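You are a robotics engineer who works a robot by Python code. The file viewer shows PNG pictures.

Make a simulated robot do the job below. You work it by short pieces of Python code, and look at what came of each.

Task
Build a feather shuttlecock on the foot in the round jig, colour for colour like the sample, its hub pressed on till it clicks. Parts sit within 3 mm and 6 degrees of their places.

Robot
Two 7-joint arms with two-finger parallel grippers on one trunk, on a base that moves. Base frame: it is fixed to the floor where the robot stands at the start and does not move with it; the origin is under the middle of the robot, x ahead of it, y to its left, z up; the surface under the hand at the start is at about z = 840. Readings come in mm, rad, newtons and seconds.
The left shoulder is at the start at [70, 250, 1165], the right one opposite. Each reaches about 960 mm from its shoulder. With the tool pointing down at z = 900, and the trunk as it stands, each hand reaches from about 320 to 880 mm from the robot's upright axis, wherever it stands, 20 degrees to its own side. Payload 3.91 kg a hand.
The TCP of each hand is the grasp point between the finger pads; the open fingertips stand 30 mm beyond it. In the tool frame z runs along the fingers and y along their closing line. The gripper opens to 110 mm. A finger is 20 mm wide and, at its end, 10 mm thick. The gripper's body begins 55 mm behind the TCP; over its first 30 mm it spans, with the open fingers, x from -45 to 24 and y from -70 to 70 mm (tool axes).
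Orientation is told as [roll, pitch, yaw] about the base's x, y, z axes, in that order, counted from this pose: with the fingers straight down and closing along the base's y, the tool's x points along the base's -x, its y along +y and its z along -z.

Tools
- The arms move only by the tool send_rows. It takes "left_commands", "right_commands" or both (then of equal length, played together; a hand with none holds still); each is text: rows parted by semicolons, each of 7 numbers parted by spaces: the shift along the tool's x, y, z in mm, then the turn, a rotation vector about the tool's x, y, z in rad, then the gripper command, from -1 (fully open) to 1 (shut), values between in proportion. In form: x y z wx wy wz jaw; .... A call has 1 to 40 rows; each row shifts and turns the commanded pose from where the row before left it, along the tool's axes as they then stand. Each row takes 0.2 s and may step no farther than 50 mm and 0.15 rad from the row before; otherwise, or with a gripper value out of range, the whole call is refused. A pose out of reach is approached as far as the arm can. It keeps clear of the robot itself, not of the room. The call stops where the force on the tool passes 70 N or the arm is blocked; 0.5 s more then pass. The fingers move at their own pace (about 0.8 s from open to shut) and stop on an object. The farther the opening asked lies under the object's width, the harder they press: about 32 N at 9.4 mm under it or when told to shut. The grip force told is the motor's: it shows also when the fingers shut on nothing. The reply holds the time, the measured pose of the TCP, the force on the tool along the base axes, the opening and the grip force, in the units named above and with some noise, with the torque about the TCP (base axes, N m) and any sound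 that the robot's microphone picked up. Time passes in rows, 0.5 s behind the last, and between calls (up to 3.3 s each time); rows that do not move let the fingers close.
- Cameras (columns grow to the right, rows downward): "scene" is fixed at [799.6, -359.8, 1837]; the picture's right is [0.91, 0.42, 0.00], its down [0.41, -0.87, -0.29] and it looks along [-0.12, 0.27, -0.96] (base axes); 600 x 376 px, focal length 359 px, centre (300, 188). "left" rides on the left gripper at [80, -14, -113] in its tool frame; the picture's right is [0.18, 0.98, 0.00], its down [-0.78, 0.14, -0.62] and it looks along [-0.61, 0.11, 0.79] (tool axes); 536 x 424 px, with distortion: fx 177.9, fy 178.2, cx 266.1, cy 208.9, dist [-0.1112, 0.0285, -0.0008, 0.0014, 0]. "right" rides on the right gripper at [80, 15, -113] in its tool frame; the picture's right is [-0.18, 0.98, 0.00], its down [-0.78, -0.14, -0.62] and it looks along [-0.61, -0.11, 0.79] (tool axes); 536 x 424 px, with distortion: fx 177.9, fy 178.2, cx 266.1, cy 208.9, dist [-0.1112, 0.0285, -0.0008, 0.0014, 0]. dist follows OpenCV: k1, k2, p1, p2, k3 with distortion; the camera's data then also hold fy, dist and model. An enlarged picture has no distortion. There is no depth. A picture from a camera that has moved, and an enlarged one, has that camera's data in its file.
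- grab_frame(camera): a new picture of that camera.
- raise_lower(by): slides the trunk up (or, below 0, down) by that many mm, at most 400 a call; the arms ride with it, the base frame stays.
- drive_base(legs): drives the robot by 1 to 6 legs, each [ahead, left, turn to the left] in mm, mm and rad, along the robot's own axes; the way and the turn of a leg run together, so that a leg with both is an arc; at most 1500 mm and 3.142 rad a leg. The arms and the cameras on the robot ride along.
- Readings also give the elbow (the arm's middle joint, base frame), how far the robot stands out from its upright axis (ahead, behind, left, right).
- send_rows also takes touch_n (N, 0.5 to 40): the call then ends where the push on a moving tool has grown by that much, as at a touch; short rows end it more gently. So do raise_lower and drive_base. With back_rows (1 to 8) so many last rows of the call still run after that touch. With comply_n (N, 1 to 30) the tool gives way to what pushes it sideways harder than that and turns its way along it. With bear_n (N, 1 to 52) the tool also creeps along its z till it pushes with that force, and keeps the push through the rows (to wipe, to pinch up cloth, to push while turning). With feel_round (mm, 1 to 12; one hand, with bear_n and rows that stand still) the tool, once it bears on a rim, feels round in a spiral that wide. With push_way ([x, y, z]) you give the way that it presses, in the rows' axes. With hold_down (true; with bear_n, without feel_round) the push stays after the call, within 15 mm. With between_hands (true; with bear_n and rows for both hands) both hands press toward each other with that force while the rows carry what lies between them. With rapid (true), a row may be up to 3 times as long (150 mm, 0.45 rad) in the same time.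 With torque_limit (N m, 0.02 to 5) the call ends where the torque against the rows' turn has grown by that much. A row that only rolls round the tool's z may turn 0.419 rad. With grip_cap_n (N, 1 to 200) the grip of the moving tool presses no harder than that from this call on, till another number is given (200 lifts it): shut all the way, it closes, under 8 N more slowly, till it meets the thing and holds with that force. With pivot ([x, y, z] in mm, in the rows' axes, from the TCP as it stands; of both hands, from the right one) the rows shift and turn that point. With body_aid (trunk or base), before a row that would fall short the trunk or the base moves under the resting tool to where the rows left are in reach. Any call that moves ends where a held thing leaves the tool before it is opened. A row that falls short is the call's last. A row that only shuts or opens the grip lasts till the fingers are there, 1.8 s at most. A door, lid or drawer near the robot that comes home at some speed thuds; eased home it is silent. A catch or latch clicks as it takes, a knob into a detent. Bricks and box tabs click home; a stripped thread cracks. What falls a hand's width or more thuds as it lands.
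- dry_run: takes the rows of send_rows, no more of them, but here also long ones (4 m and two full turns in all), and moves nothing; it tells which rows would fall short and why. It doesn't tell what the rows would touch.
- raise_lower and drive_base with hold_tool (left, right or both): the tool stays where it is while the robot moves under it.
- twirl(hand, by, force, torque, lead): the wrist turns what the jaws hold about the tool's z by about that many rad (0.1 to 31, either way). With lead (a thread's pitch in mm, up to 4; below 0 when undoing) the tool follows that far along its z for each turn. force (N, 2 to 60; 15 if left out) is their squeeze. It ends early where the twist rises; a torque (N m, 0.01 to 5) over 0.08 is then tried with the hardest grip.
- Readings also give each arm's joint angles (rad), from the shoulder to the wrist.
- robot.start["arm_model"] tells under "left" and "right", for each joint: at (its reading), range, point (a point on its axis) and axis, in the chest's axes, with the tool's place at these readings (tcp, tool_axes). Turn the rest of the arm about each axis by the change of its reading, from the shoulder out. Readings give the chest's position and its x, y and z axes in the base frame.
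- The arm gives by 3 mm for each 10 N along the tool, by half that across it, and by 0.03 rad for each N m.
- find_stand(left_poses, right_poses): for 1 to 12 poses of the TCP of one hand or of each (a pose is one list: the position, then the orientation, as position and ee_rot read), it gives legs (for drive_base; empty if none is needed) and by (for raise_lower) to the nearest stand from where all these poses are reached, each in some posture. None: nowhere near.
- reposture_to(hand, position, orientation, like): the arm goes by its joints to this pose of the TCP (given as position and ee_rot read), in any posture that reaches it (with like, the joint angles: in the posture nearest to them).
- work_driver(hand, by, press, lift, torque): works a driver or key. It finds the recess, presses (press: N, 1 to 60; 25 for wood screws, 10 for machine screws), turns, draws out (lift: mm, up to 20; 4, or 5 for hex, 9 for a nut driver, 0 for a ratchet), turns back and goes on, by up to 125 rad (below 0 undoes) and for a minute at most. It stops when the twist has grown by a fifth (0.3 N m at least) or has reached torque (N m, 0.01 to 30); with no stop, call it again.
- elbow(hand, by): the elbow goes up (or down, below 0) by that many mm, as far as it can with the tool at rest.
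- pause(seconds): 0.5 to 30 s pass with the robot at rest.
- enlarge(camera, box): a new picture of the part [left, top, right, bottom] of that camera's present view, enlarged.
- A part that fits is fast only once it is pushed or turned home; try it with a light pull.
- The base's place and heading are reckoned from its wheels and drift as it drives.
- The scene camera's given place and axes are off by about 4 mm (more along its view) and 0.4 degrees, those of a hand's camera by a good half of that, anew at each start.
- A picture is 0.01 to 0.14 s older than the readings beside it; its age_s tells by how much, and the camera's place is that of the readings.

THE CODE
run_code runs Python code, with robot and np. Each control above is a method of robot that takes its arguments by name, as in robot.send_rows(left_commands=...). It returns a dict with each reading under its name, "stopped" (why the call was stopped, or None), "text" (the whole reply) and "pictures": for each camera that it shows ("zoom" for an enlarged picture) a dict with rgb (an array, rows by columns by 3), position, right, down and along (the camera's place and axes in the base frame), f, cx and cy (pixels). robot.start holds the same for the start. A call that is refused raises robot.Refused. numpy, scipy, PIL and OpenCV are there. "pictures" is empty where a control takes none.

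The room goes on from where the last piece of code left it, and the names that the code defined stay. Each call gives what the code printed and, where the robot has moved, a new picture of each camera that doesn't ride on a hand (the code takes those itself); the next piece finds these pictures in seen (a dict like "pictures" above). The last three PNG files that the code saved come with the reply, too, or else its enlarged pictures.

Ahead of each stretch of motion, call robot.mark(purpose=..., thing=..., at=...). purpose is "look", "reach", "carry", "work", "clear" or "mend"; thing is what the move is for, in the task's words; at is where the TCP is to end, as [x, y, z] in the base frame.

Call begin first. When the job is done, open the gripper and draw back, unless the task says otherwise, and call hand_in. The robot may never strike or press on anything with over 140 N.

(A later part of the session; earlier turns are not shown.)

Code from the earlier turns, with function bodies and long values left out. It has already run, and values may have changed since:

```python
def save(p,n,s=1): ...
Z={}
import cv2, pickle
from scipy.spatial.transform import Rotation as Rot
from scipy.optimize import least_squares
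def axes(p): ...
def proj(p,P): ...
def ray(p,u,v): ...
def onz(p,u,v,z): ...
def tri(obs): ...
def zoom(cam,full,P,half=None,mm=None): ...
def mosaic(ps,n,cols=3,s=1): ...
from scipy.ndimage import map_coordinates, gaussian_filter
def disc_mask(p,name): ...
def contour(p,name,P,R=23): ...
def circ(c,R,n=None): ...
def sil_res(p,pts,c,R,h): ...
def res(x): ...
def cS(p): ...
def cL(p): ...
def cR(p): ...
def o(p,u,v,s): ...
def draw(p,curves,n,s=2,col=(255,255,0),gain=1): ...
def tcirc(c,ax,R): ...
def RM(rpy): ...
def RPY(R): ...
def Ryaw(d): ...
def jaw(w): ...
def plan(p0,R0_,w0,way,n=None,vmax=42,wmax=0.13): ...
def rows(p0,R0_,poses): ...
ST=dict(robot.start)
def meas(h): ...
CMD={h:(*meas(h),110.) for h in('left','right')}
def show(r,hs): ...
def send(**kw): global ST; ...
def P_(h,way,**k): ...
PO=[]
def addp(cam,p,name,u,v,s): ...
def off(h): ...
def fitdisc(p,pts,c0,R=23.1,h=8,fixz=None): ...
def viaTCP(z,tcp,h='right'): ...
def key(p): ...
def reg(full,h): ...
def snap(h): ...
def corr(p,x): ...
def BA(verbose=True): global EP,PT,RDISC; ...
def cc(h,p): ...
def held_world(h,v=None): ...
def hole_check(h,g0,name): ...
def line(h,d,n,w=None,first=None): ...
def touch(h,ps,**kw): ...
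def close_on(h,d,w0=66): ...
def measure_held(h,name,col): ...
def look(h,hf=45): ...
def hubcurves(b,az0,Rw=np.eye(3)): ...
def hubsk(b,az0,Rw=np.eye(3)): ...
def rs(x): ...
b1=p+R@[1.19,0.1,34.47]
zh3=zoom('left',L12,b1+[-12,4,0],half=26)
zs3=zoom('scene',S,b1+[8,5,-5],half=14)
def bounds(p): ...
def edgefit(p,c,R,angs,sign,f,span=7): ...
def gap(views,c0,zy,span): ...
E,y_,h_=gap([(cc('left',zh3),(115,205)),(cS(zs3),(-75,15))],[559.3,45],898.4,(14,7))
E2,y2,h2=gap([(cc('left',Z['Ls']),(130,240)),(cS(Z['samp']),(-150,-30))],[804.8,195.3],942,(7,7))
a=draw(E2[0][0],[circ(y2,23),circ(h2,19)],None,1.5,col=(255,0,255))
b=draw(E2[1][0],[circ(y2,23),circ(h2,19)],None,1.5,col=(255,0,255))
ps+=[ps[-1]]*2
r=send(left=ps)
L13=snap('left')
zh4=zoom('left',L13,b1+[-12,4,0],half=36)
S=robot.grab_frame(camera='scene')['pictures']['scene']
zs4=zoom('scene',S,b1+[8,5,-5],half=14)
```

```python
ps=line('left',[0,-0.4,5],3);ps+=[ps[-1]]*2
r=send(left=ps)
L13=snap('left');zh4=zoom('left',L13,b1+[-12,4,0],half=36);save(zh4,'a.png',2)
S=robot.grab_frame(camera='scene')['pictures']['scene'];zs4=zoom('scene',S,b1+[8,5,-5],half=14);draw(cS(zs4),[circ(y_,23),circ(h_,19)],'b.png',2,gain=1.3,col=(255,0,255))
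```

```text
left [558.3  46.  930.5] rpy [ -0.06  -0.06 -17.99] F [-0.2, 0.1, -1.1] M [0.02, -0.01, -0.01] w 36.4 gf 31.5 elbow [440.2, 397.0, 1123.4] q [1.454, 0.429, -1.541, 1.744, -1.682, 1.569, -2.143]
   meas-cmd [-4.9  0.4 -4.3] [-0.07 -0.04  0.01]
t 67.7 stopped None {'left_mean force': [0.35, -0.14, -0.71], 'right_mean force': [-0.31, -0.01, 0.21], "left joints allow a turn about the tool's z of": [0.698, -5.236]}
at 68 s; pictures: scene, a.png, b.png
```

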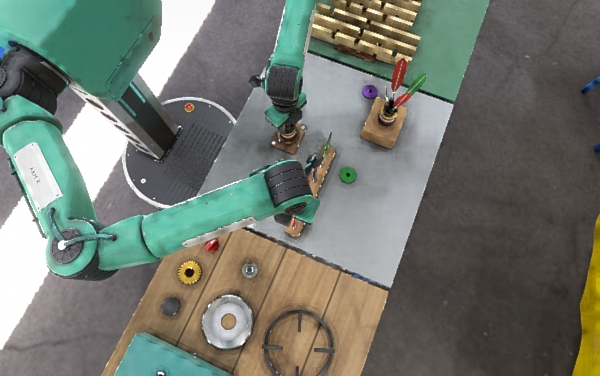

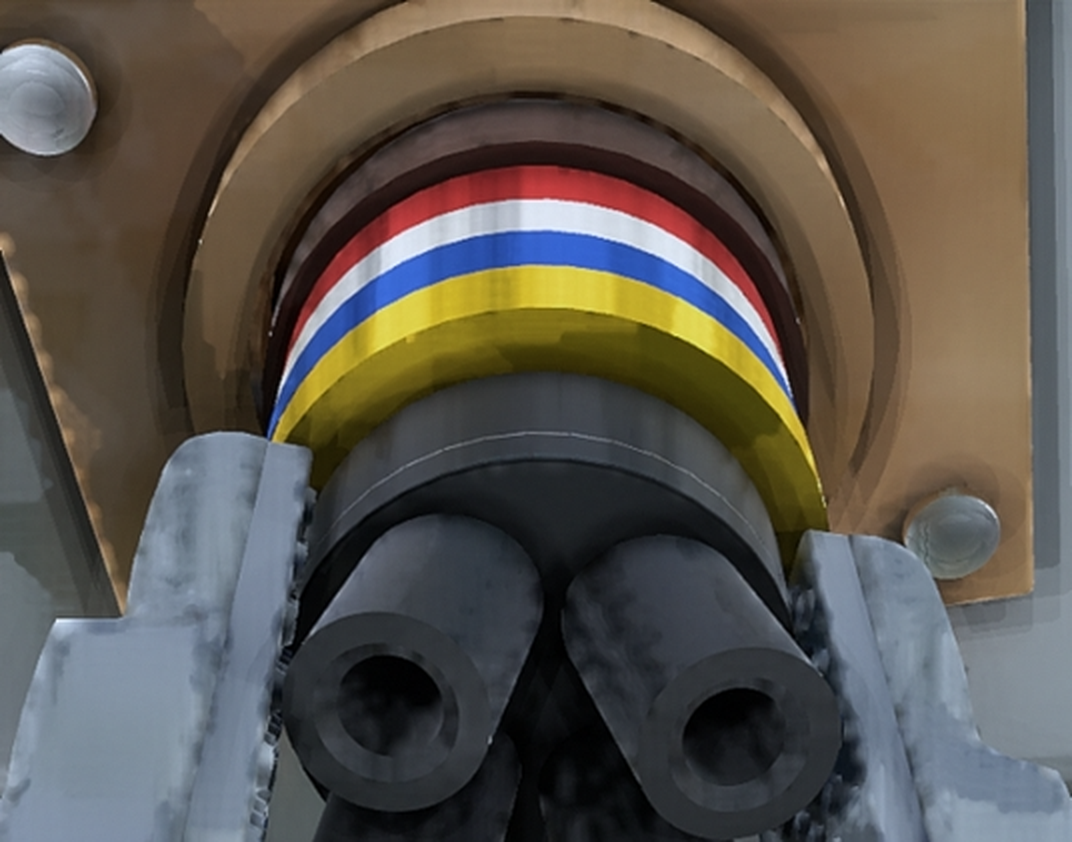

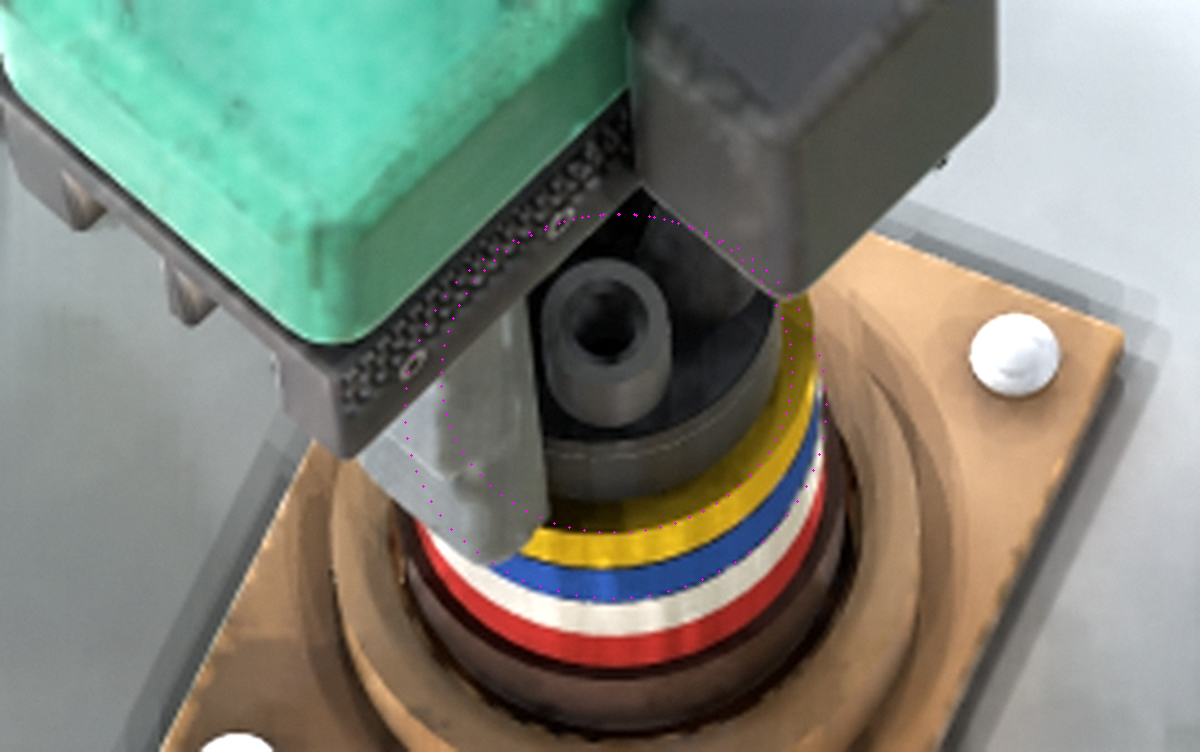

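```python
robot.mark(purpose='carry',thing='shuttlecock body, back into the jig',at=[559,45,926])
r=touch('left',line('left',[0,0,-7],3,first=[0.5,-0.8,0]),touch_n=4)
S=robot.grab_frame(camera='scene')['pictures']['scene'];zs4=zoom('scene',S,b1+[8,5,-5],half=14);draw(cS(zs4),[circ(y_,23),circ(h_,19)],'b.png',2,gain=1.3,col=(255,0,255))
```

```text
left [558.8  44.9 926.2] rpy [ -0.06  -0.06 -17.99] F [0.1, 1.1, -0.4] M [0.02, -0.02, 0.0] w 36.4 gf 31.7 elbow [440.8, 394.0, 1124.2] q [1.449, 0.426, -1.546, 1.737, -1.689, 1.564, -2.145]
   meas-cmd [-4.9  0.1 -1.6] [-0.07 -0.04  0.01]
t 69.1 stopped stopped in row 3 (left hand): the force on the tool changed by as much as was asked; the commanded pose now lies on the row's line, as far along as the tool got {"left joints allow a turn about the tool's z of": [0.698, -5.236], 'stopped in row 3 (left hand)': "the force on the tool changed by as much as was asked; the commanded pose now lies on the row's line, as far along as the tool got"}
at 69 s; pictures: scene, b.png
```

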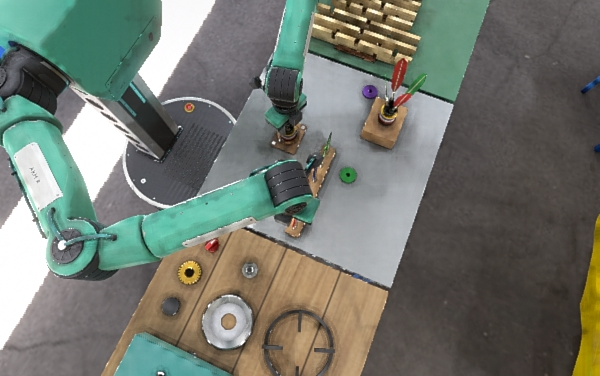

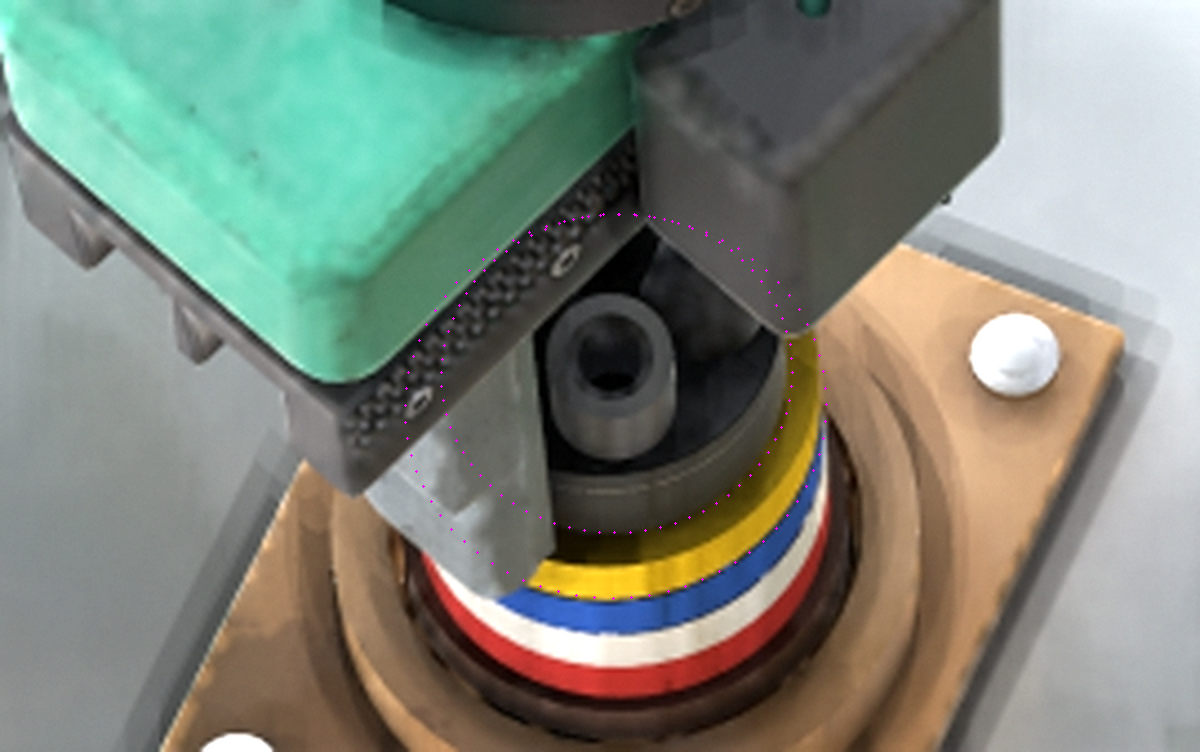

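```python
V=dict(S1=(cS(Z['Sr1']),2),S2=(cS(Z['Sr2']),2),L=(cc('left',Z['Lr']),1.8),g1=(cc('right',Z['Rg1']),2),g2=(cc('right',Z['Rg2']),2),r1=(cc('right',Z['Rr1']),2),a=(cc('right',Z['R10a']),2),b=(cc('right',Z['R10b']),2))
def T(**k): return tri([o(V[n][0],*uv,V[n][1]) for n,uv in k.items()])
FE={}
for n,end,qt,base in(
 ('r2',dict(S2=(499,502),L=(55,447),b=(551,705)),dict(S2=(489,602),L=(300,329),b=(518,466)),dict(S2=(487,619),L=(340,314),b=(513,435))),
 ('r1',dict(S2=(618,133),L=(305,455),r1=(362,717),a=(396,500)),dict(S2=(627,266),L=(513,352),r1=(740,219),a=(499,567)),dict(S2=(629,284),L=(546,339),r1=(792,150))),
 ('g2',dict(S1=(605,327),L=(596,507),g2=(186,438)),dict(S1=(552,541),L=(725,386),g2=(848,328)),dict(S1=(546,571),L=(743,368),g2=(918,318))),
 ('g1',dict(S1=(670,133),L=(704,512)),dict(S1=(634,345),L=(824,395),g1=(731,315)),dict(S1=(630,376),L=(840,378),g1=(826,330)))):
    e,q,b=T(**end),T(**qt),T(**base);ax=e[0]-b[0];ax/=np.linalg.norm(ax)
    print(n,'end',e,'qt',q,'base',b,'lean',np.degrees(ax[:2]));FE[n]=dict(end=e[0],qt=q[0],base=b[0],ax=ax)
for n,v,u1,u2 in(('r1','a',(388,322),(462,698)),):
    A_=onz(*o(V[v][0],*u1,2),965);B_=onz(*o(V[v][0],*u2,2),965);d=A_-B_;print(A_,B_,np.degrees(np.arctan2(d[1],d[0])),np.linalg.norm(d))
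# vane outline on the plane of g2
def onplane(p,u,v,P0,n):
    o_,d=ray(p,u,v);return o_+d*((P0-o_)@n)/(d@n)
f=FE['g2'];n_=np.cross(f['ax'],[-0.04,1,0]);n_/=np.linalg.norm(n_)
for uv in((105,285),(88,428),(135,478),(350,558),(540,555),(290,208),(415,210),(570,213),(700,497)):
    print(uv,onplane(*o(V['g2'][0],*uv,2),f['qt'],n_)-f['qt'])
```

```text
r2 end (array([ 701.81, -201.76,  998.68]), [0.61, 0.74, 0.44]) qt (array([ 698.25, -205.5 ,  891.99]), [0.68, 0.77, 0.41]) base (array([ 697.87, -205.85,  870.92]), [0.38, 0.31, 0.59]) lean [1.77 1.83]
r1 end (array([ 689.57, -112.07,  998.59]), [0.57, 0.97, 0.16, 0.75]) qt (array([ 692.84, -111.47,  892.12]), [0.89, 0.7, 1.22, 1.0]) base (array([ 693.76, -110.38,  870.71]), [0.23, 0.22, 0.19]) lean [-1.88 -0.76]
g2 end (array([695.01, -11.7 , 998.24]), [0.64, 0.66, 0.09]) qt (array([691.89, -14.26, 892.34]), [1.05, 0.43, 0.95]) base (array([691.79, -14.54, 871.98]), [0.33, 0.35, 0.52]) lean [1.46 1.29]
g1 end (array([690.11,  29.47, 997.93]), [0.59, 0.59]) qt (array([689.14,  32.72, 891.33]), [0.82, 0.28, 0.74]) base (array([689.43,  33.44, 871.04]), [0.11, 0.48, 0.4]) lean [ 0.3  -1.79]
[689.   -94.24 965.  ] [ 690.47 -126.78  965.  ] 92.58891398458663 32.57747200625334
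(105, 285) [  2.14  13.46 101.59]
(88, 428) [  2.76   4.42 111.52]
(135, 478) [  2.91   0.69 111.58]
(350, 558) [  3.01  -8.59 101.28]
(540, 555) [  2.71 -13.45  82.55]
(290, 208) [ 1.4  18.25 80.79]
(415, 210) [ 1.06 17.84 67.3 ]
(570, 213) [ 0.53 17.14 45.94]
(700, 497) [  1.98 -13.55  54.73]
at 69 s; pictures: none, as the robot has not moved
```

```python
def Rax(ax,yaw):
    """tool z against ax, closing line level-ish as at this yaw"""
    ax=np.array(ax,float)/np.linalg.norm(ax);v=np.cross([0,0,1.],ax);s=np.linalg.norm(v)
    return (Rot.from_rotvec(v/s*np.arcsin(s)).as_matrix() if s>1e-9 else np.eye(3))@Ryaw(yaw)
robot.mark(purpose='clear',thing='hub',at=[570,320,1075])
c=CMD['left'];r=send(left=[(c[0]+[0,0,0.5],c[1],46),(c[0]+[0,0,1.5],c[1],60)])
cl=CMD['left'];cr=CMD['right']
pl=P_('left',[(cl[0]+[0,0,45],cl[1],60),([566,110,1020],cl[1],60),([574,320,1075],cl[1],60)],vmax=36)
f=FE['r2'];G=f['base']+94*f['ax'];RG=Rax(f['ax'],-89)
o_=off('right');print(o_);o_=np.array([-2.0,-1.4,1.0])
pr=P_('right',[(G+60*f['ax']-o_,RG,26),(G-o_,RG,24)],n=8)
pr=[cr]*(len(pl)-8)+pr
robot.mark(purpose='reach',thing='red feather',at=[round(float(v)) for v in G])
r=send(left=pl,right=pr)
R12=snap('right');z=zoom('right',R12,G+[0,0,-40],half=60)
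def fline(f): return np.array([f['base']+t*f['ax'] for t in np.arange(0,134,4)])
p,R=meas('right');print(R.T@(G-p))
draw(cc('right',z),[fline(f)],'a.png',2,col=(0,255,255))
L14=snap('left');save(L14,'b.png',1.6)
```

```text
left [559.8  44.9 925.3] rpy [  0.     0.11 -17.88] F [-0.4, 0.3, 0.4] M [-0.02, 0.03, -0.01] w 59.6 gf 0.1 elbow [440.8, 394.0, 1124.2] q [1.449, 0.426, -1.545, 1.735, -1.688, 1.566, -2.147]
   meas-cmd [-3.9  0.4 -6.7] [0.04 0.11 0.12]
t 69.8 stopped None {"left joints allow a turn about the tool's z of": [0.698, -5.236]}
[-1.2 -1.9  0.7]
left [ 570.2  319.2 1070.3] rpy [  0.     0.11 -17.88] F [-0.1, 0.5, 0.5] M [0.0, 0.0, -0.03] w 59.6 gf 0.1 elbow [303.5, 573.2, 1181.5] q [1.634, 0.983, -1.391, 1.801, -1.485, 1.785, -2.625]
   meas-cmd [-3.8 -0.8 -4.7] [0.04 0.11 0.12]
right [ 700.5 -202.9  963.3] rpy [ -1.95  -2.01 -88.98] F [-0.4, -0.3, 0.3] M [-0.01, 0.0, -0.02] w 24.1 gf 0.1 elbow [423.6, -440.5, 1163.4] q [1.566, 0.543, -1.583, 1.312, -1.576, 1.604, -0.817]
   meas-cmd [-2.27 -1.46 -0.53] [-0.21  0.15 -0.01]
t 73.4 stopped None {"left joints allow a turn about the tool's z of": [0.349, -5.585], "right joints allow a turn about the tool's z of": [3.84, -2.094]}
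[-0.    0.22 -1.54]
at 73 s; pictures: scene, a.png, b.png
```

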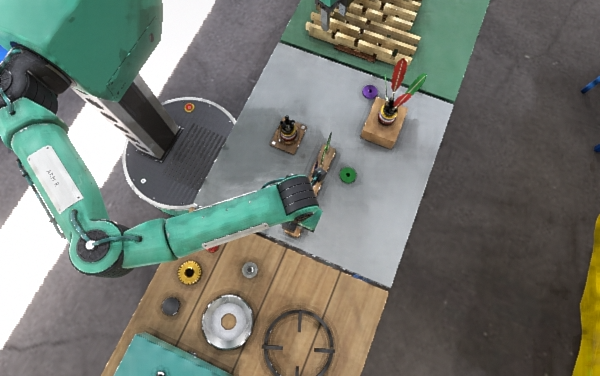

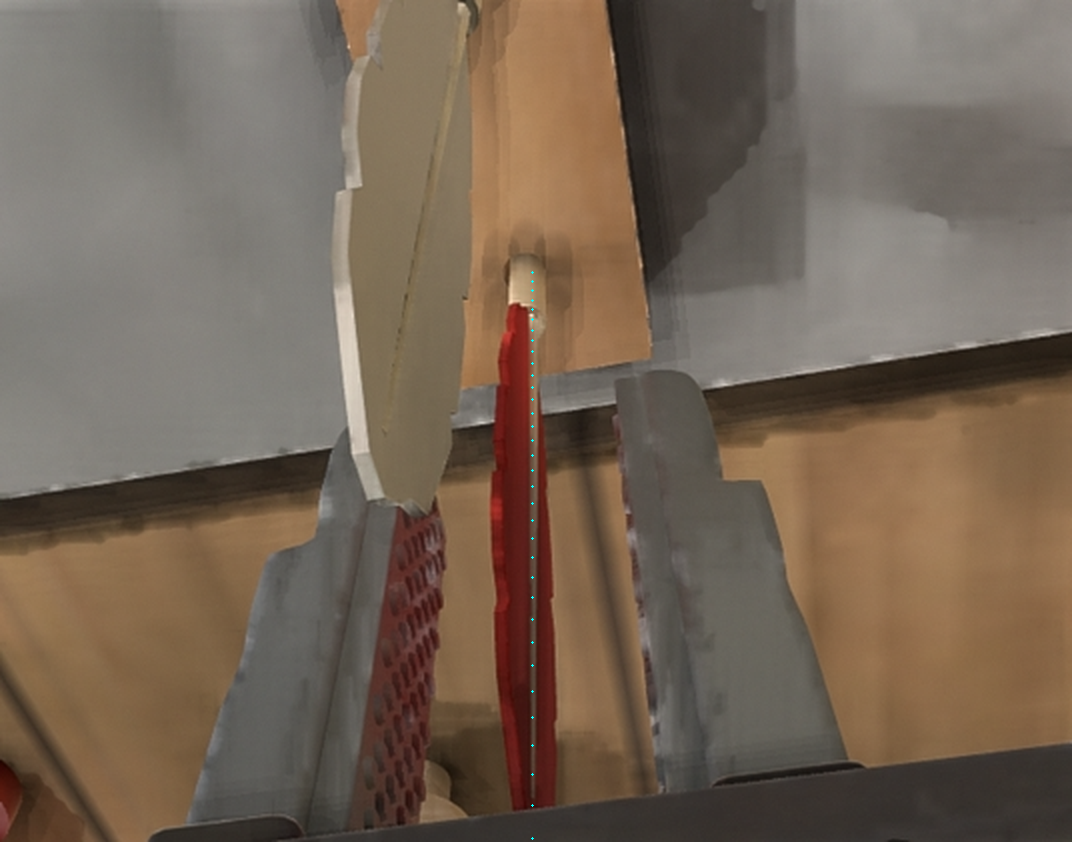

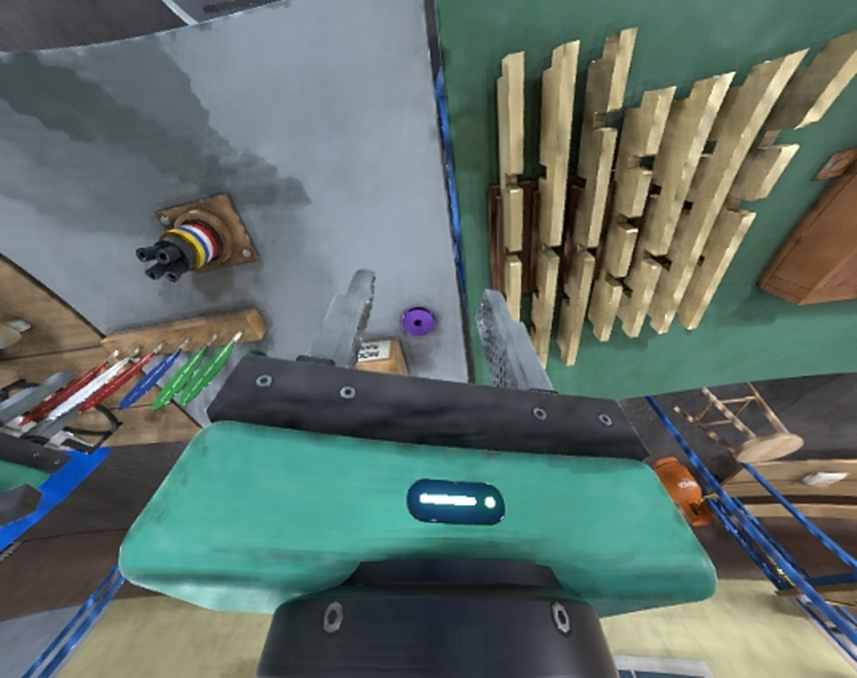

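```python
HB=np.array([559.2,44.6,899.5,31.])
S=robot.grab_frame(camera='scene')['pictures']['scene'];zs=zoom('scene',S,HB[:3]+[8,5,0],half=20)
zl=zoom('left',L14,HB[:3]+[0,0,-10],half=36)
draw(cS(zs),hubcurves(HB[:3],HB[3])[3:],'a.png',2,gain=1.4);draw(cc('left',zl),hubcurves(HB[:3],HB[3])[3:]+[PT['scr1'],PT['scr2'],PT['jc2'],PT['jc3']],'b.png',2,gain=1.4)
zf=zoom('left',L14,G+[0,0,-25],half=30);save(zf,'c.png',2)
```

```text
at 73 s; pictures: a.png, b.png, c.png
```

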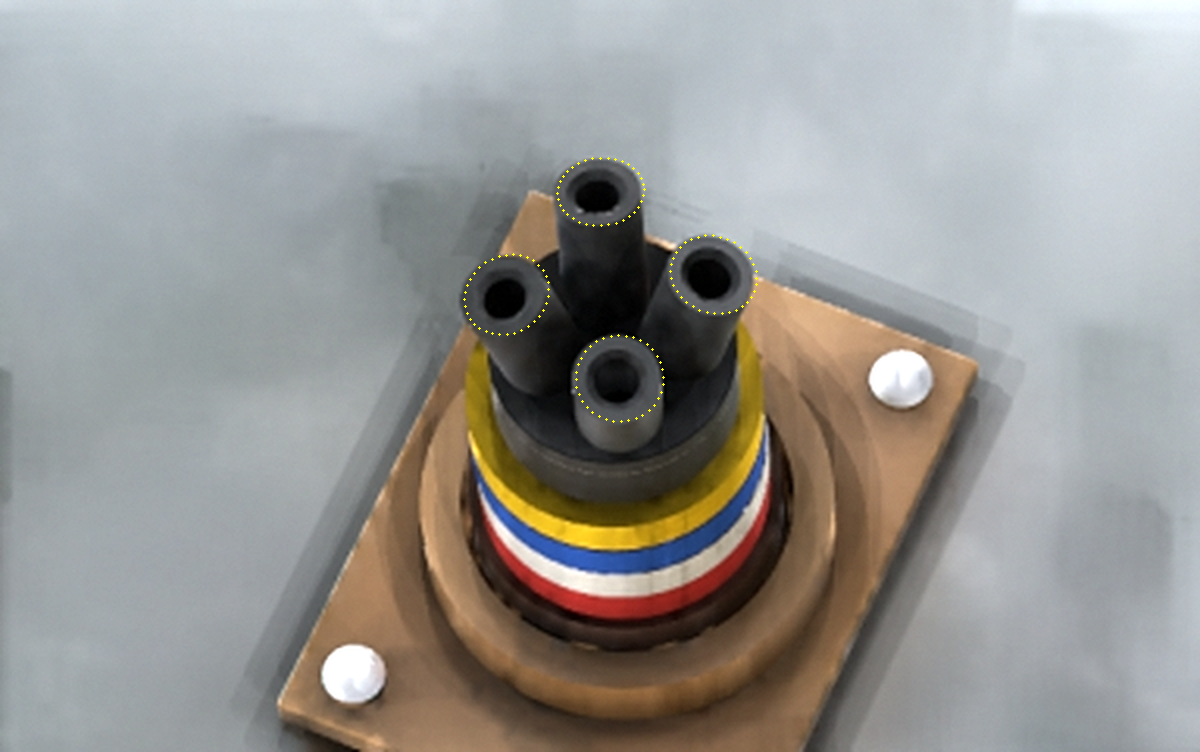

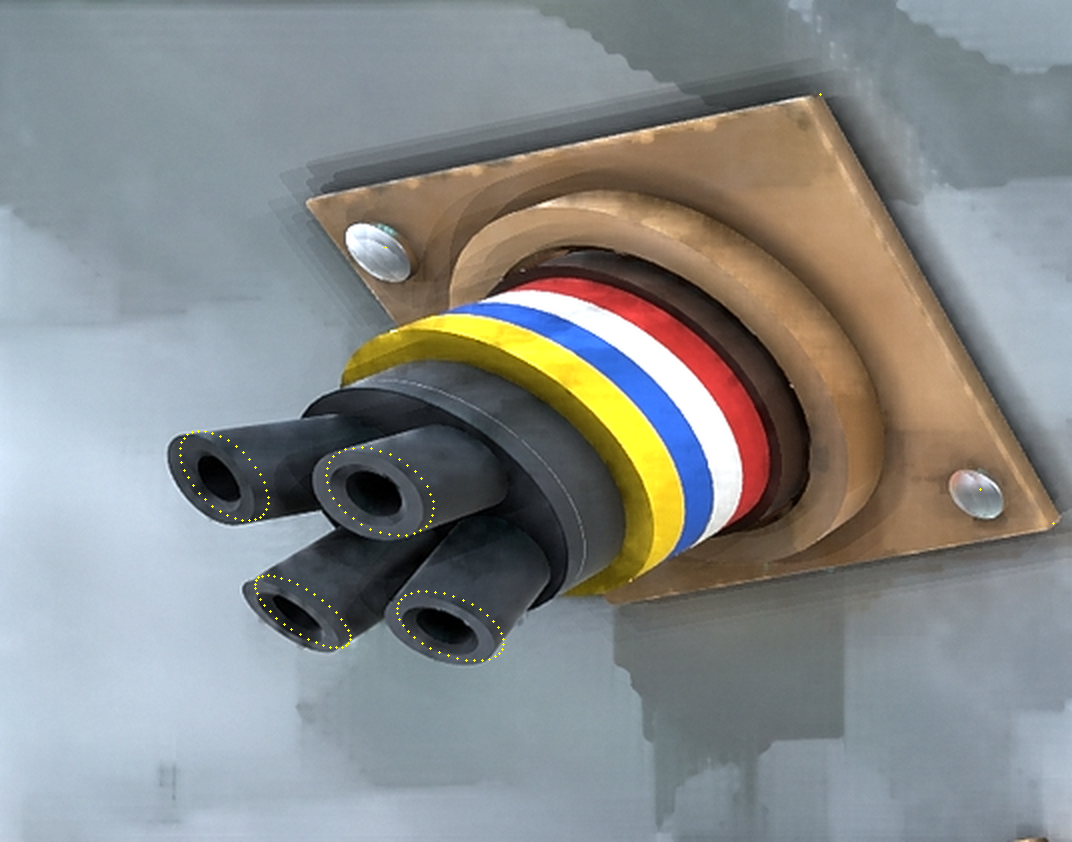

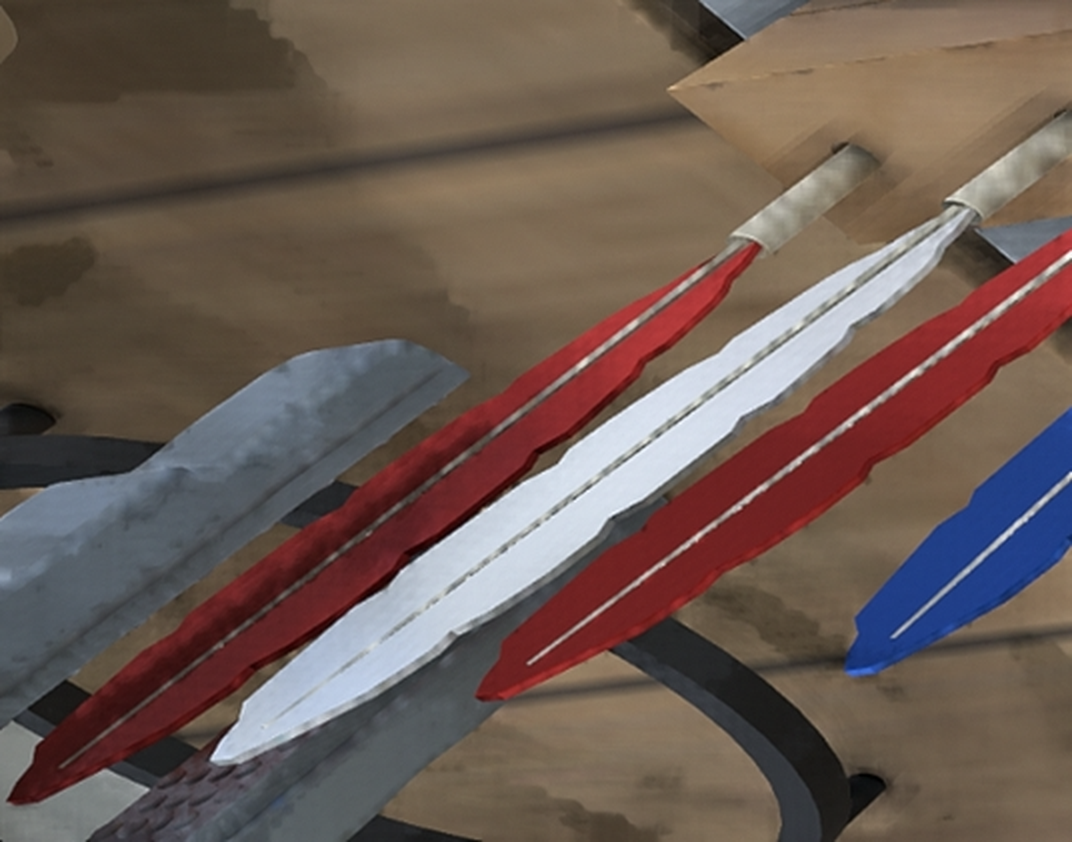

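```python
for n,uv in(('scr1',(378,252)),('scr2',(975,494)),('jc1',(306,202)),('jc2',(812,98))): addp('left',zl,n,*uv,2)
for k,(a,b) in enumerate((((711,274),(295,614)),((599,191),(444,626)),((505,295),(371,492)),((617,378),(217,477)))):
    addp('scene',zs,'hs%d'%k,*a,2);addp('left',zl,'hs%d'%k,*b,2)
BA(False);print(EP[key(zl)])
HS=np.array([PT['hs%d'%k] for k in range(4)]);print(HS)
s=least_squares(lambda x:(hubsk(x[:3],x[3])-HS).ravel(),HB);HB=s.x;print(HB,s.fun)
LC=cc('left',zl)
robot.mark(purpose='reach',thing='red feather',at=[700,-203,963])
c=CMD['right'];r=send(right=[(c[0],c[1],10),(c[0],c[1],0),(c[0],c[1],0)])
R13=snap('right');z=zoom('right',R13,G+[0,0,-40],half=60);draw(cc('right',z),[fline(f)],'a.png',2,col=(0,255,255))
```

```text
[ 0.12 -0.23  0.13  0.    0.    0.  ]
[[564.12  43.35 944.28]
 [568.53  61.64 941.9 ]
 [552.6   46.05 923.13]
 [547.69  27.24 925.94]]
[558.24  44.57 898.81 -27.15] [  7.91  -5.85 -10.47  -3.23  -3.28  -8.08  -8.15   5.59  10.68   3.47   3.53   7.87]
right [ 701.6 -203.7  963. ] rpy [ -2.18  -1.89 -89.04] F [-0.3, -2.0, 0.4] M [-0.12, 0.03, -0.02] w 1.6 gf 31.8 elbow [422.9, -438.0, 1164.5] q [1.566, 0.545, -1.58, 1.309, -1.573, 1.604, -0.822]
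   meas-cmd [-1.17 -2.26 -0.83] [-0.1   0.38 -0.08]
t 74.6 stopped None {'left_mean force': [0.09, 0.08, -0.61], 'right_mean force': [-0.19, -0.75, -0.13], "right joints allow a turn about the tool's z of": [3.84, -2.094]}
at 75 s; pictures: scene, a.png
```

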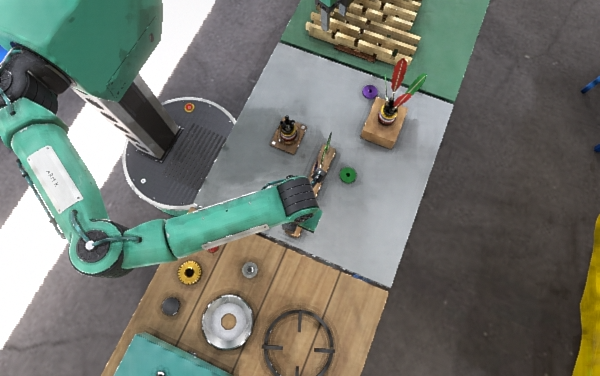

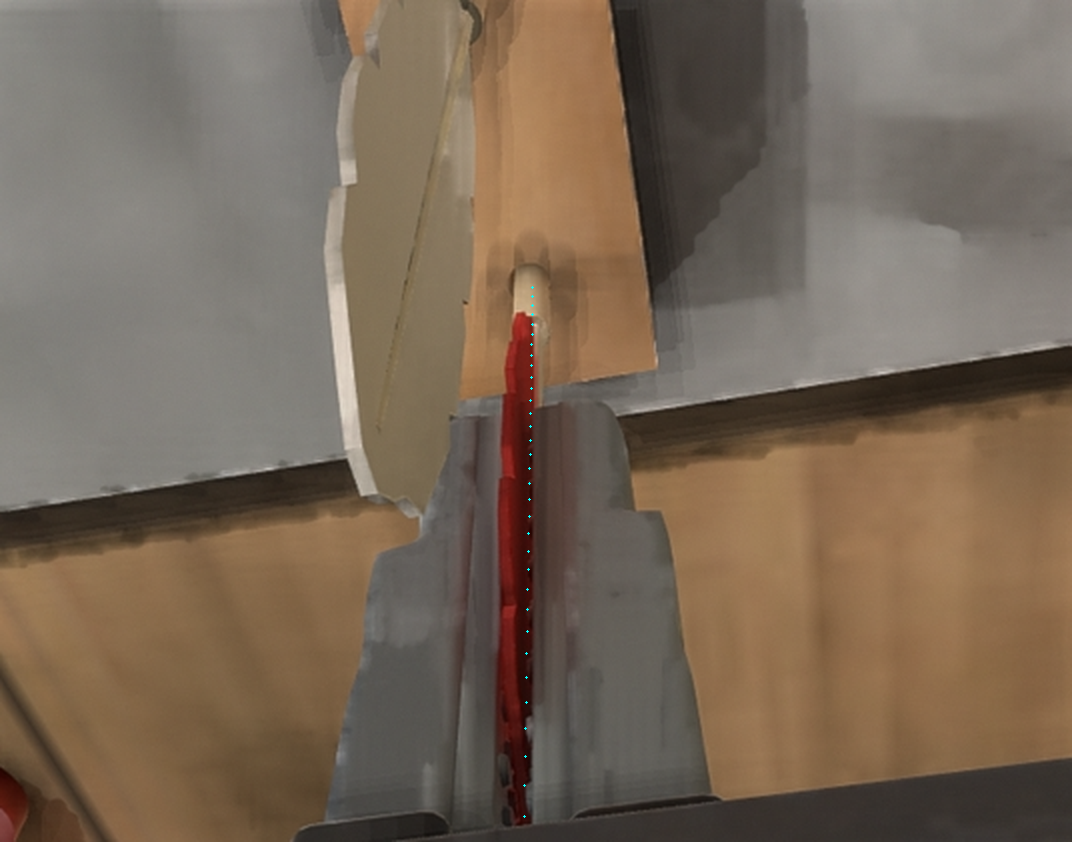

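```python
PO[:]=[q for q in PO if not q[2].startswith('hs')]
HB=np.array([559.2,44.6,899.5,31.])
pl_=(proj(cc('left',zl),hubsk(HB[:3],HB[3]))+.5)*2;ps_=(proj(cS(zs),hubsk(HB[:3],HB[3]))+.5)*2;print(pl_,ps_)
A_=np.array([(711,274),(599,191),(505,295),(617,378)]);B_=np.array([(295,614),(444,626),(371,492),(217,477)])
print([np.argmin(np.linalg.norm(A_-q,axis=1)) for q in ps_],[np.argmin(np.linalg.norm(B_-q,axis=1)) for q in pl_])
print(tri([o(cS(zs),*A_[0],2),o(cc('left',zl),*B_[0],2)]))
```

```text
[[444.27 632.69]
 [373.3  498.08]
 [216.35 482.4 ]
 [295.53 618.55]] [[714.93 275.35]
 [601.91 192.37]
 [507.77 295.36]
 [620.95 379.19]]
[np.int64(0), np.int64(1), np.int64(2), np.int64(3)] [np.int64(1), np.int64(2), np.int64(3), np.int64(0)]
(array([568.83,  46.28, 944.55]), [5.84, 5.84])
at 75 s; pictures: none, as the robot has not moved
```

```python
for k in range(4):
    addp('scene',zs,'hs%d'%k,*A_[k],2);addp('left',zl,'hs%d'%k,*B_[(k+1)%4],2)
BA();print(EP[key(zl)])
HS=np.array([PT['hs%d'%k] for k in range(4)])
s=least_squares(lambda x:(hubsk(x[:3],x[3])-HS).ravel(),HB);HB=s.x;print(HB,s.fun)
LC=cc('left',zl)
def socket(k):
    a=np.radians(HB[3]+90*k);e=np.array([np.cos(a),np.sin(a),0]);ax=e*np.sin(np.radians(12))+np.array([0,0,np.cos(np.radians(12))])
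    return hubsk(HB[:3],HB[3])[k],ax,e
LQ=117.  # TCP to quill tip, guessed
M,ax,e=socket(1);yawB=HB[3]+90-90-180
RB=Rax(ax,yawB);hov=M+ax*(LQ+14)
c=CMD['right'];o_=np.array([-1.6,-1.6,0.])
way=[(c[0]+f['ax']*45,c[1],0),(c[0]+[-45,8,100],Rax([0,0,1],-98),0),([585,-60,1095],Rax([0,0,1],-125),0),(hov+[12,-22,18]-o_,Rax(ax+[0,0,0.4],yawB+4),0),(hov-o_,RB,0)]
ps=P_('right',way,vmax=32)
tips=np.array([q[0]+q[1]@[0,0,LQ] for q in ps]);print(np.hstack([np.array([q[0] for q in ps]),tips]))
print(robot.dry_run(right_commands=rows(c[0],c[1],ps))['text'])
```

```text
[[-2.35  0.04 -2.7  -0.73 -9.21  1.71]
 [-1.71  0.26 -0.42  2.26  1.22  0.31]
 [-1.26  1.57  2.57 -4.33  4.24 -2.84]] R,z [ 23.   851.54]
{'white': array([ 474.41, -146.65,  851.54]), 'yellow': array([583.35, -59.69, 851.54]), 'blue': array([629.2 , 198.98, 851.54]), 'purple': array([725.02, 287.54, 851.54]), 'red': array([803.44, -88.96, 851.54]), 'green': array([770.32,   3.28, 851.54])}
{'hs0': array([571.72,  52.7 , 933.95]), 'hs1': array([550.53,  57.9 , 934.23]), 'hs2': array([545.37,  36.65, 933.94]), 'hs3': array([566.59,  31.34, 934.15]), 'jc1': array([520.46,  -6.39, 847.95]), 'jc2': array([517.36,  93.47, 846.47]), 'jc3': array([596.45,  95.67, 848.52]), 'jc4': array([599.84,  -3.63, 848.42]), 'scr1': array([529.84,   2.66, 851.  ]), 'scr2': array([586.98,  86.59, 851.07]), 'sk0': array([442.38, 228.16, 877.36]), 'sk1': array([437.96, 249.38, 877.68]), 'sk2': array([459.3 , 253.61, 877.96]), 'sk3': array([463.95, 232.25, 878.02]), 'tip': array([558.33,  44.68, 908.67])}
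[[-0.08  0.12 -0.   -0.55 -0.14 -0.14]
 [ 0.28  0.33  0.1  -2.1   1.07  0.2 ]
 [-0.12  0.07 -0.07  0.32 -0.37 -0.35]
 [-0.01 -0.08 -0.04  0.67 -0.25 -0.07]
 [-0.23 -0.17 -0.17  0.7  -0.04 -0.53]
 [-0.15  0.37  0.23 -0.83 -0.14 -0.53]
 [ 0.   -0.03  0.34 -0.83  0.53  0.11]
 [-0.08  0.23  0.19 -0.46 -0.15 -0.02]
 [ 0.   -0.44 -0.74  1.54 -0.22  0.17]
 [ 0.   -0.09  0.01  0.38  0.1  -0.44]
 [ 0.2  -0.18  0.12  0.59  0.88  1.09]] 51.31403028329303
[ 0.2  -0.18  0.12  0.    0.    0.  ]
[558.55  44.65 899.07  31.25] [ 0.09 -0.01  0.12 -0.02 -0.   -0.17 -0.07 -0.04  0.13  0.    0.06 -0.08]
[[ 703.32 -201.34  971.47  699.72 -205.08  854.58]
 [ 704.08 -200.72  993.27  700.48 -204.46  876.38]
 [ 700.64 -199.25 1021.74  697.7  -202.2   904.81]
 [ 678.01 -196.78 1048.59  676.6  -198.1   931.6 ]
 [ 655.38 -192.63 1065.3   655.38 -192.63  948.3 ]
 [ 638.61 -178.23 1075.19  638.61 -178.23  958.19]
 [ 622.72 -152.36 1083.54  622.72 -152.36  966.54]
 [ 608.01 -120.01 1089.92  608.01 -120.01  972.92]
 [ 594.8   -86.16 1093.88  594.8   -86.16  976.88]
 [ 583.4   -55.66 1094.98  583.83  -56.16  977.98]
 [ 574.25  -25.5  1093.75  577.34  -29.41  976.86]
 [ 566.44    5.86 1090.72  571.88   -1.66  974.09]
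 [ 558.53   36.08 1085.98  566.02   24.76  969.77]
 [ 549.11   62.8  1079.5   558.47   47.4   963.9 ]
 [ 540.9    78.04 1067.16  552.74   58.61  952.4 ]
 [ 537.99   82.78 1062.21  550.6    61.99  947.76]]
every row is in reach
at 75 s; pictures: scene
```

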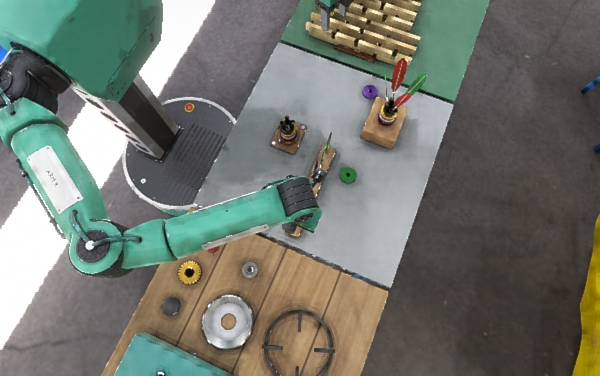

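```python
robot.mark(purpose='carry',thing='red feather',at=[round(float(v)) for v in M+ax*95])
r=send(right=ps)
def views(k,hfr=30):
    global VR,VS,VL,RF
    M,ax,e=socket(k);RF=snap('right');C=M+ax*12
    VR=cc('right',zoom('right',RF,C,half=hfr))
    S=robot.grab_frame(camera='scene')['pictures']['scene'];VS=cS(zoom('scene',S,C+[9,5,0],half=15))
    Lf=snap('left');z=zoom('left',Lf,C,half=26)
    VL=dict(z);
    for kk in('position','right','down','along'): VL[kk]=LC[kk]
    VL['done']=True
    p,R=meas('right');cur=[hubsk(HB[:3],HB[3]),np.array([p+R@[0,0,t] for t in np.arange(70,121,10)])]
    draw(VR,cur,'a.png',2,gain=1.3,col=(0,255,255));draw(VS,cur,'b.png',2,gain=1.3,col=(0,255,255));draw(VL,cur,'c.png',2,gain=1.3,col=(0,255,255))
views(1)
```

```text
right [ 538.2   81.2 1062.5] rpy [  11.75   -0.17 -148.8 ] F [0.6, -0.5, -0.7] M [-0.01, 0.02, -0.03] w 1.6 gf 32.1 elbow [461.9, -257.8, 1250.3] q [1.785, 0.061, -1.599, 1.545, -1.478, 1.726, 0.929]
   meas-cmd [ 0.21 -1.58  0.29] [ 0.13  0.28 -0.04]
t 78.2 stopped None {"right joints allow a turn about the tool's z of": [2.094, -3.84]}
at 78 s; pictures: scene, a.png, b.png, c.png
```

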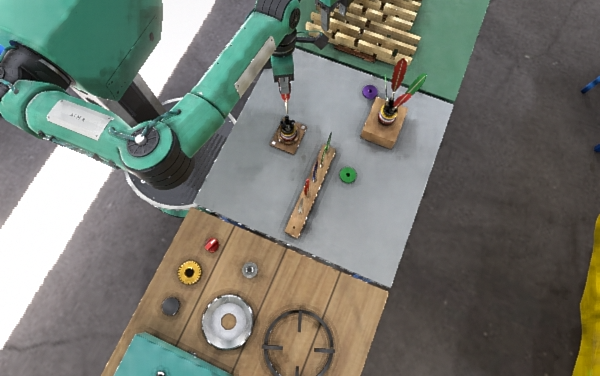

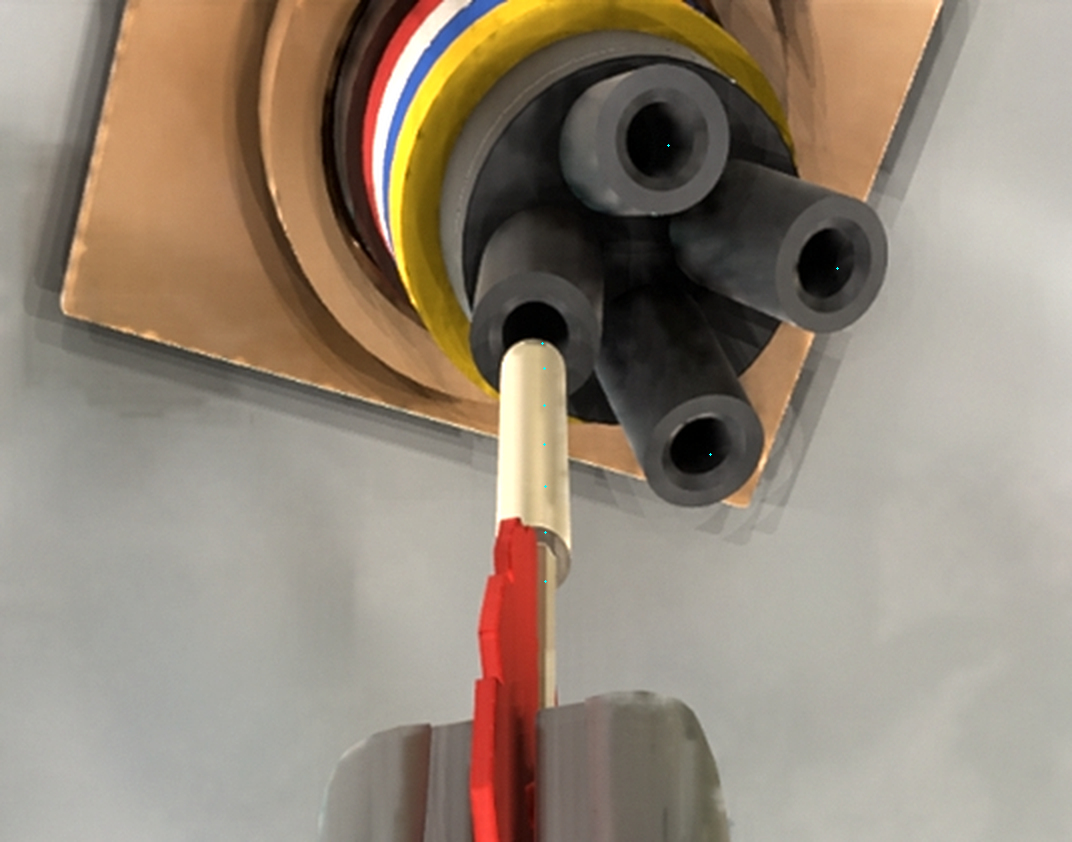

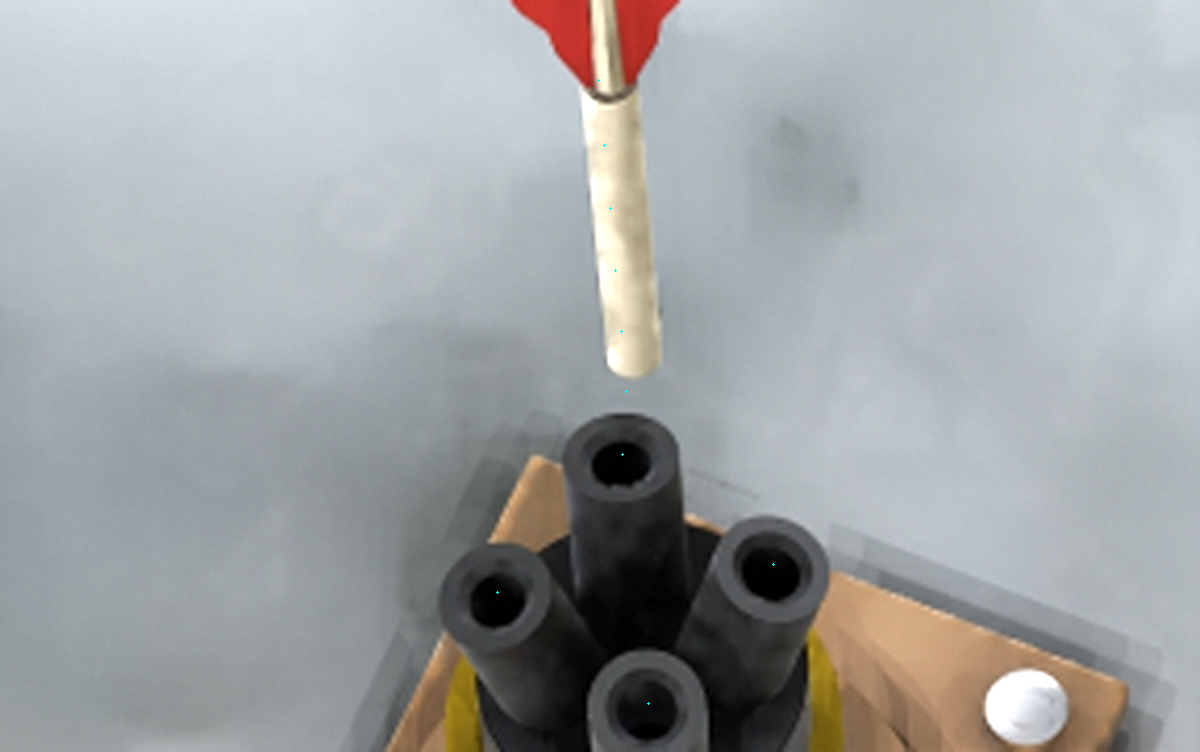

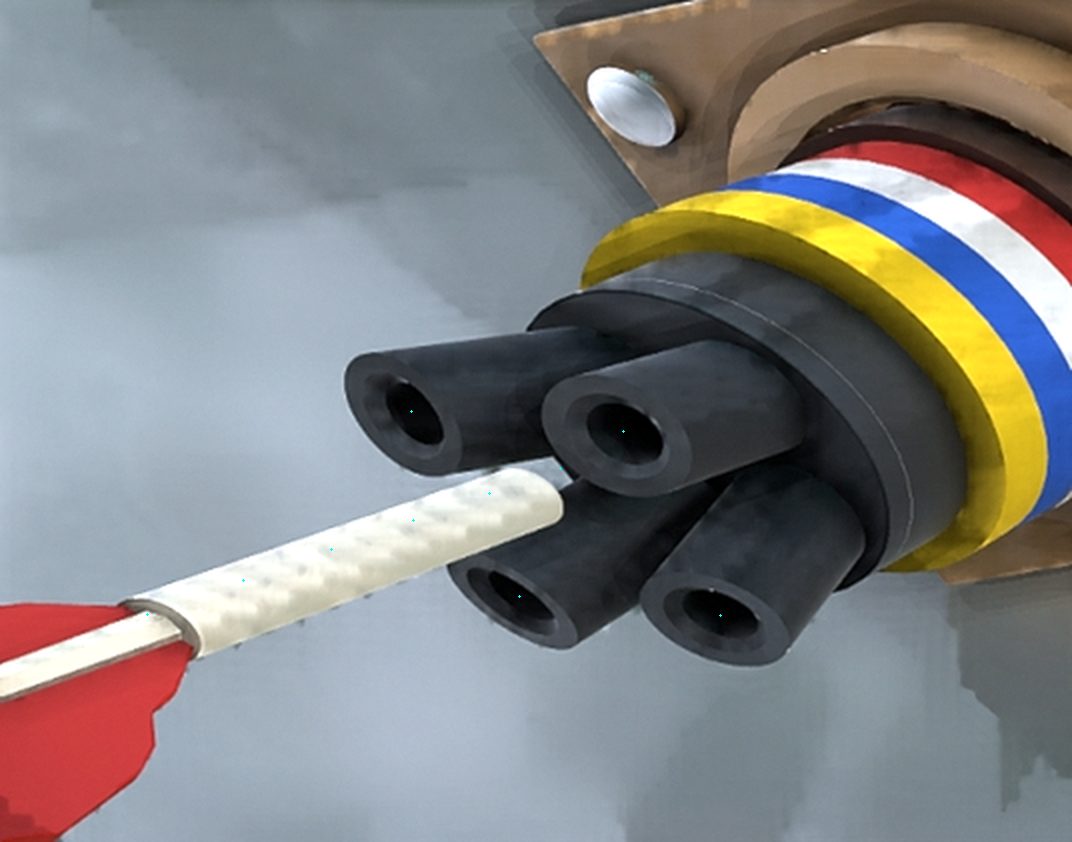

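```python
def shifted(p,obs):
    ks=list(obs);pr=proj(p,hubsk(HB[:3],HB[3])[ks]);d=((np.array([obs[k] for k in ks])+.5)/2-.5-pr)
    q=dict(p);q['cx']=p['cx']+d[:,0].mean();q['cy']=p['cy']+d[:,1].mean();print('img shift',d.mean(0),'spread',d.std(0));return q
def quill(k,Vs,tips,tops):
    M,ax,e=socket(k);tg=np.cross([0,0,1],e);ra=np.cross(tg,ax)
    t,et=tri([o(v,*u,2) for v,u in zip(Vs,tips) if u]);q,eq=tri([o(v,*u,2) for v,u in zip(Vs,tops) if u])
    a=(q-t)/np.linalg.norm(q-t);p,R=meas('right')
    print('tip',t,et,'top',q,eq,'len',np.linalg.norm(q-t))
    print('tip in socket frame (radial,tang,axial)',np.array([ra,tg,ax])@(t-M),'axis err deg',np.degrees([a@ra,a@tg]))
    print('tip in tool',R.T@(t-p),'top in tool',R.T@(q-p))
    return t,q
Vs=[shifted(VR,{0:(662,139),1:(535,336),2:(704,450),3:(831,262)}),shifted(VS,{0:(771,569),1:(621,457),2:(496,595),3:(648,706)}),shifted(VL,{0:(713,612),1:(616,431),2:(403,413),3:(513,595)})]
t,q=quill(1,Vs,[(532,370),(635,356),(531,497)],[(535,560),(609,80),(162,627)])
a=q-t;cur=[tcirc(t,a,3),tcirc(q,a,3)]
mosaic([draw(v,cur,None,1.3,col=(255,0,0)) for v in Vs],'a.png',3)
```

```text
img shift [-3.52 -3.08] spread [0.14 0.53]
img shift [-0.6   1.51] spread [0.3  0.39]
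img shift [-3.74 -0.5 ] spread [0.31 0.83]
tip [551.27  62.13 951.05] [0.24, 0.23, 0.38] top [546.57  69.76 994.12] [0.07, 0.22, 0.22] len 43.990982607408036
tip in socket frame (radial,tang,axial) [-0.38 -2.84 17.28] axis err deg [-0.24  0.09]
tip in tool [  1.64  -0.08 113.81] top in tool [ 1.43 -0.1  69.82]
at 78 s; pictures: none, as the robot has not moved
```

```python
def approach(k,t,gap_=2.5,gain=0.9):
    M,ax,e=socket(k);d=M+ax*gap_-t;lat=d-(d@ax)*ax;d=(d@ax)*ax+gain*lat
    c=CMD['right'];ps=[(c[0]+lat*gain*0.8+(d@ax)*ax*0.3,c[1],0),(c[0]+lat*gain+(d@ax)*ax*0.75,c[1],0),(c[0]+d,c[1],0)]
    return send(right=ps)
r=approach(1,t)
views(1,22)
```

```text
right [ 535.3   77.7 1048. ] rpy [  11.63   -0.29 -148.8 ] F [-0.1, 0.1, 0.0] M [0.02, 0.01, 0.0] w 1.6 gf 31.8 elbow [464.2, -257.6, 1245.7] q [1.768, 0.07, -1.613, 1.567, -1.494, 1.709, 0.939]
   meas-cmd [-1.92 -1.42  0.32] [ 0.17  0.44 -0.04]
t 79.1 stopped None {"right joints allow a turn about the tool's z of": [2.094, -3.84]}
at 79 s; pictures: scene, a.png, b.png, c.png
```

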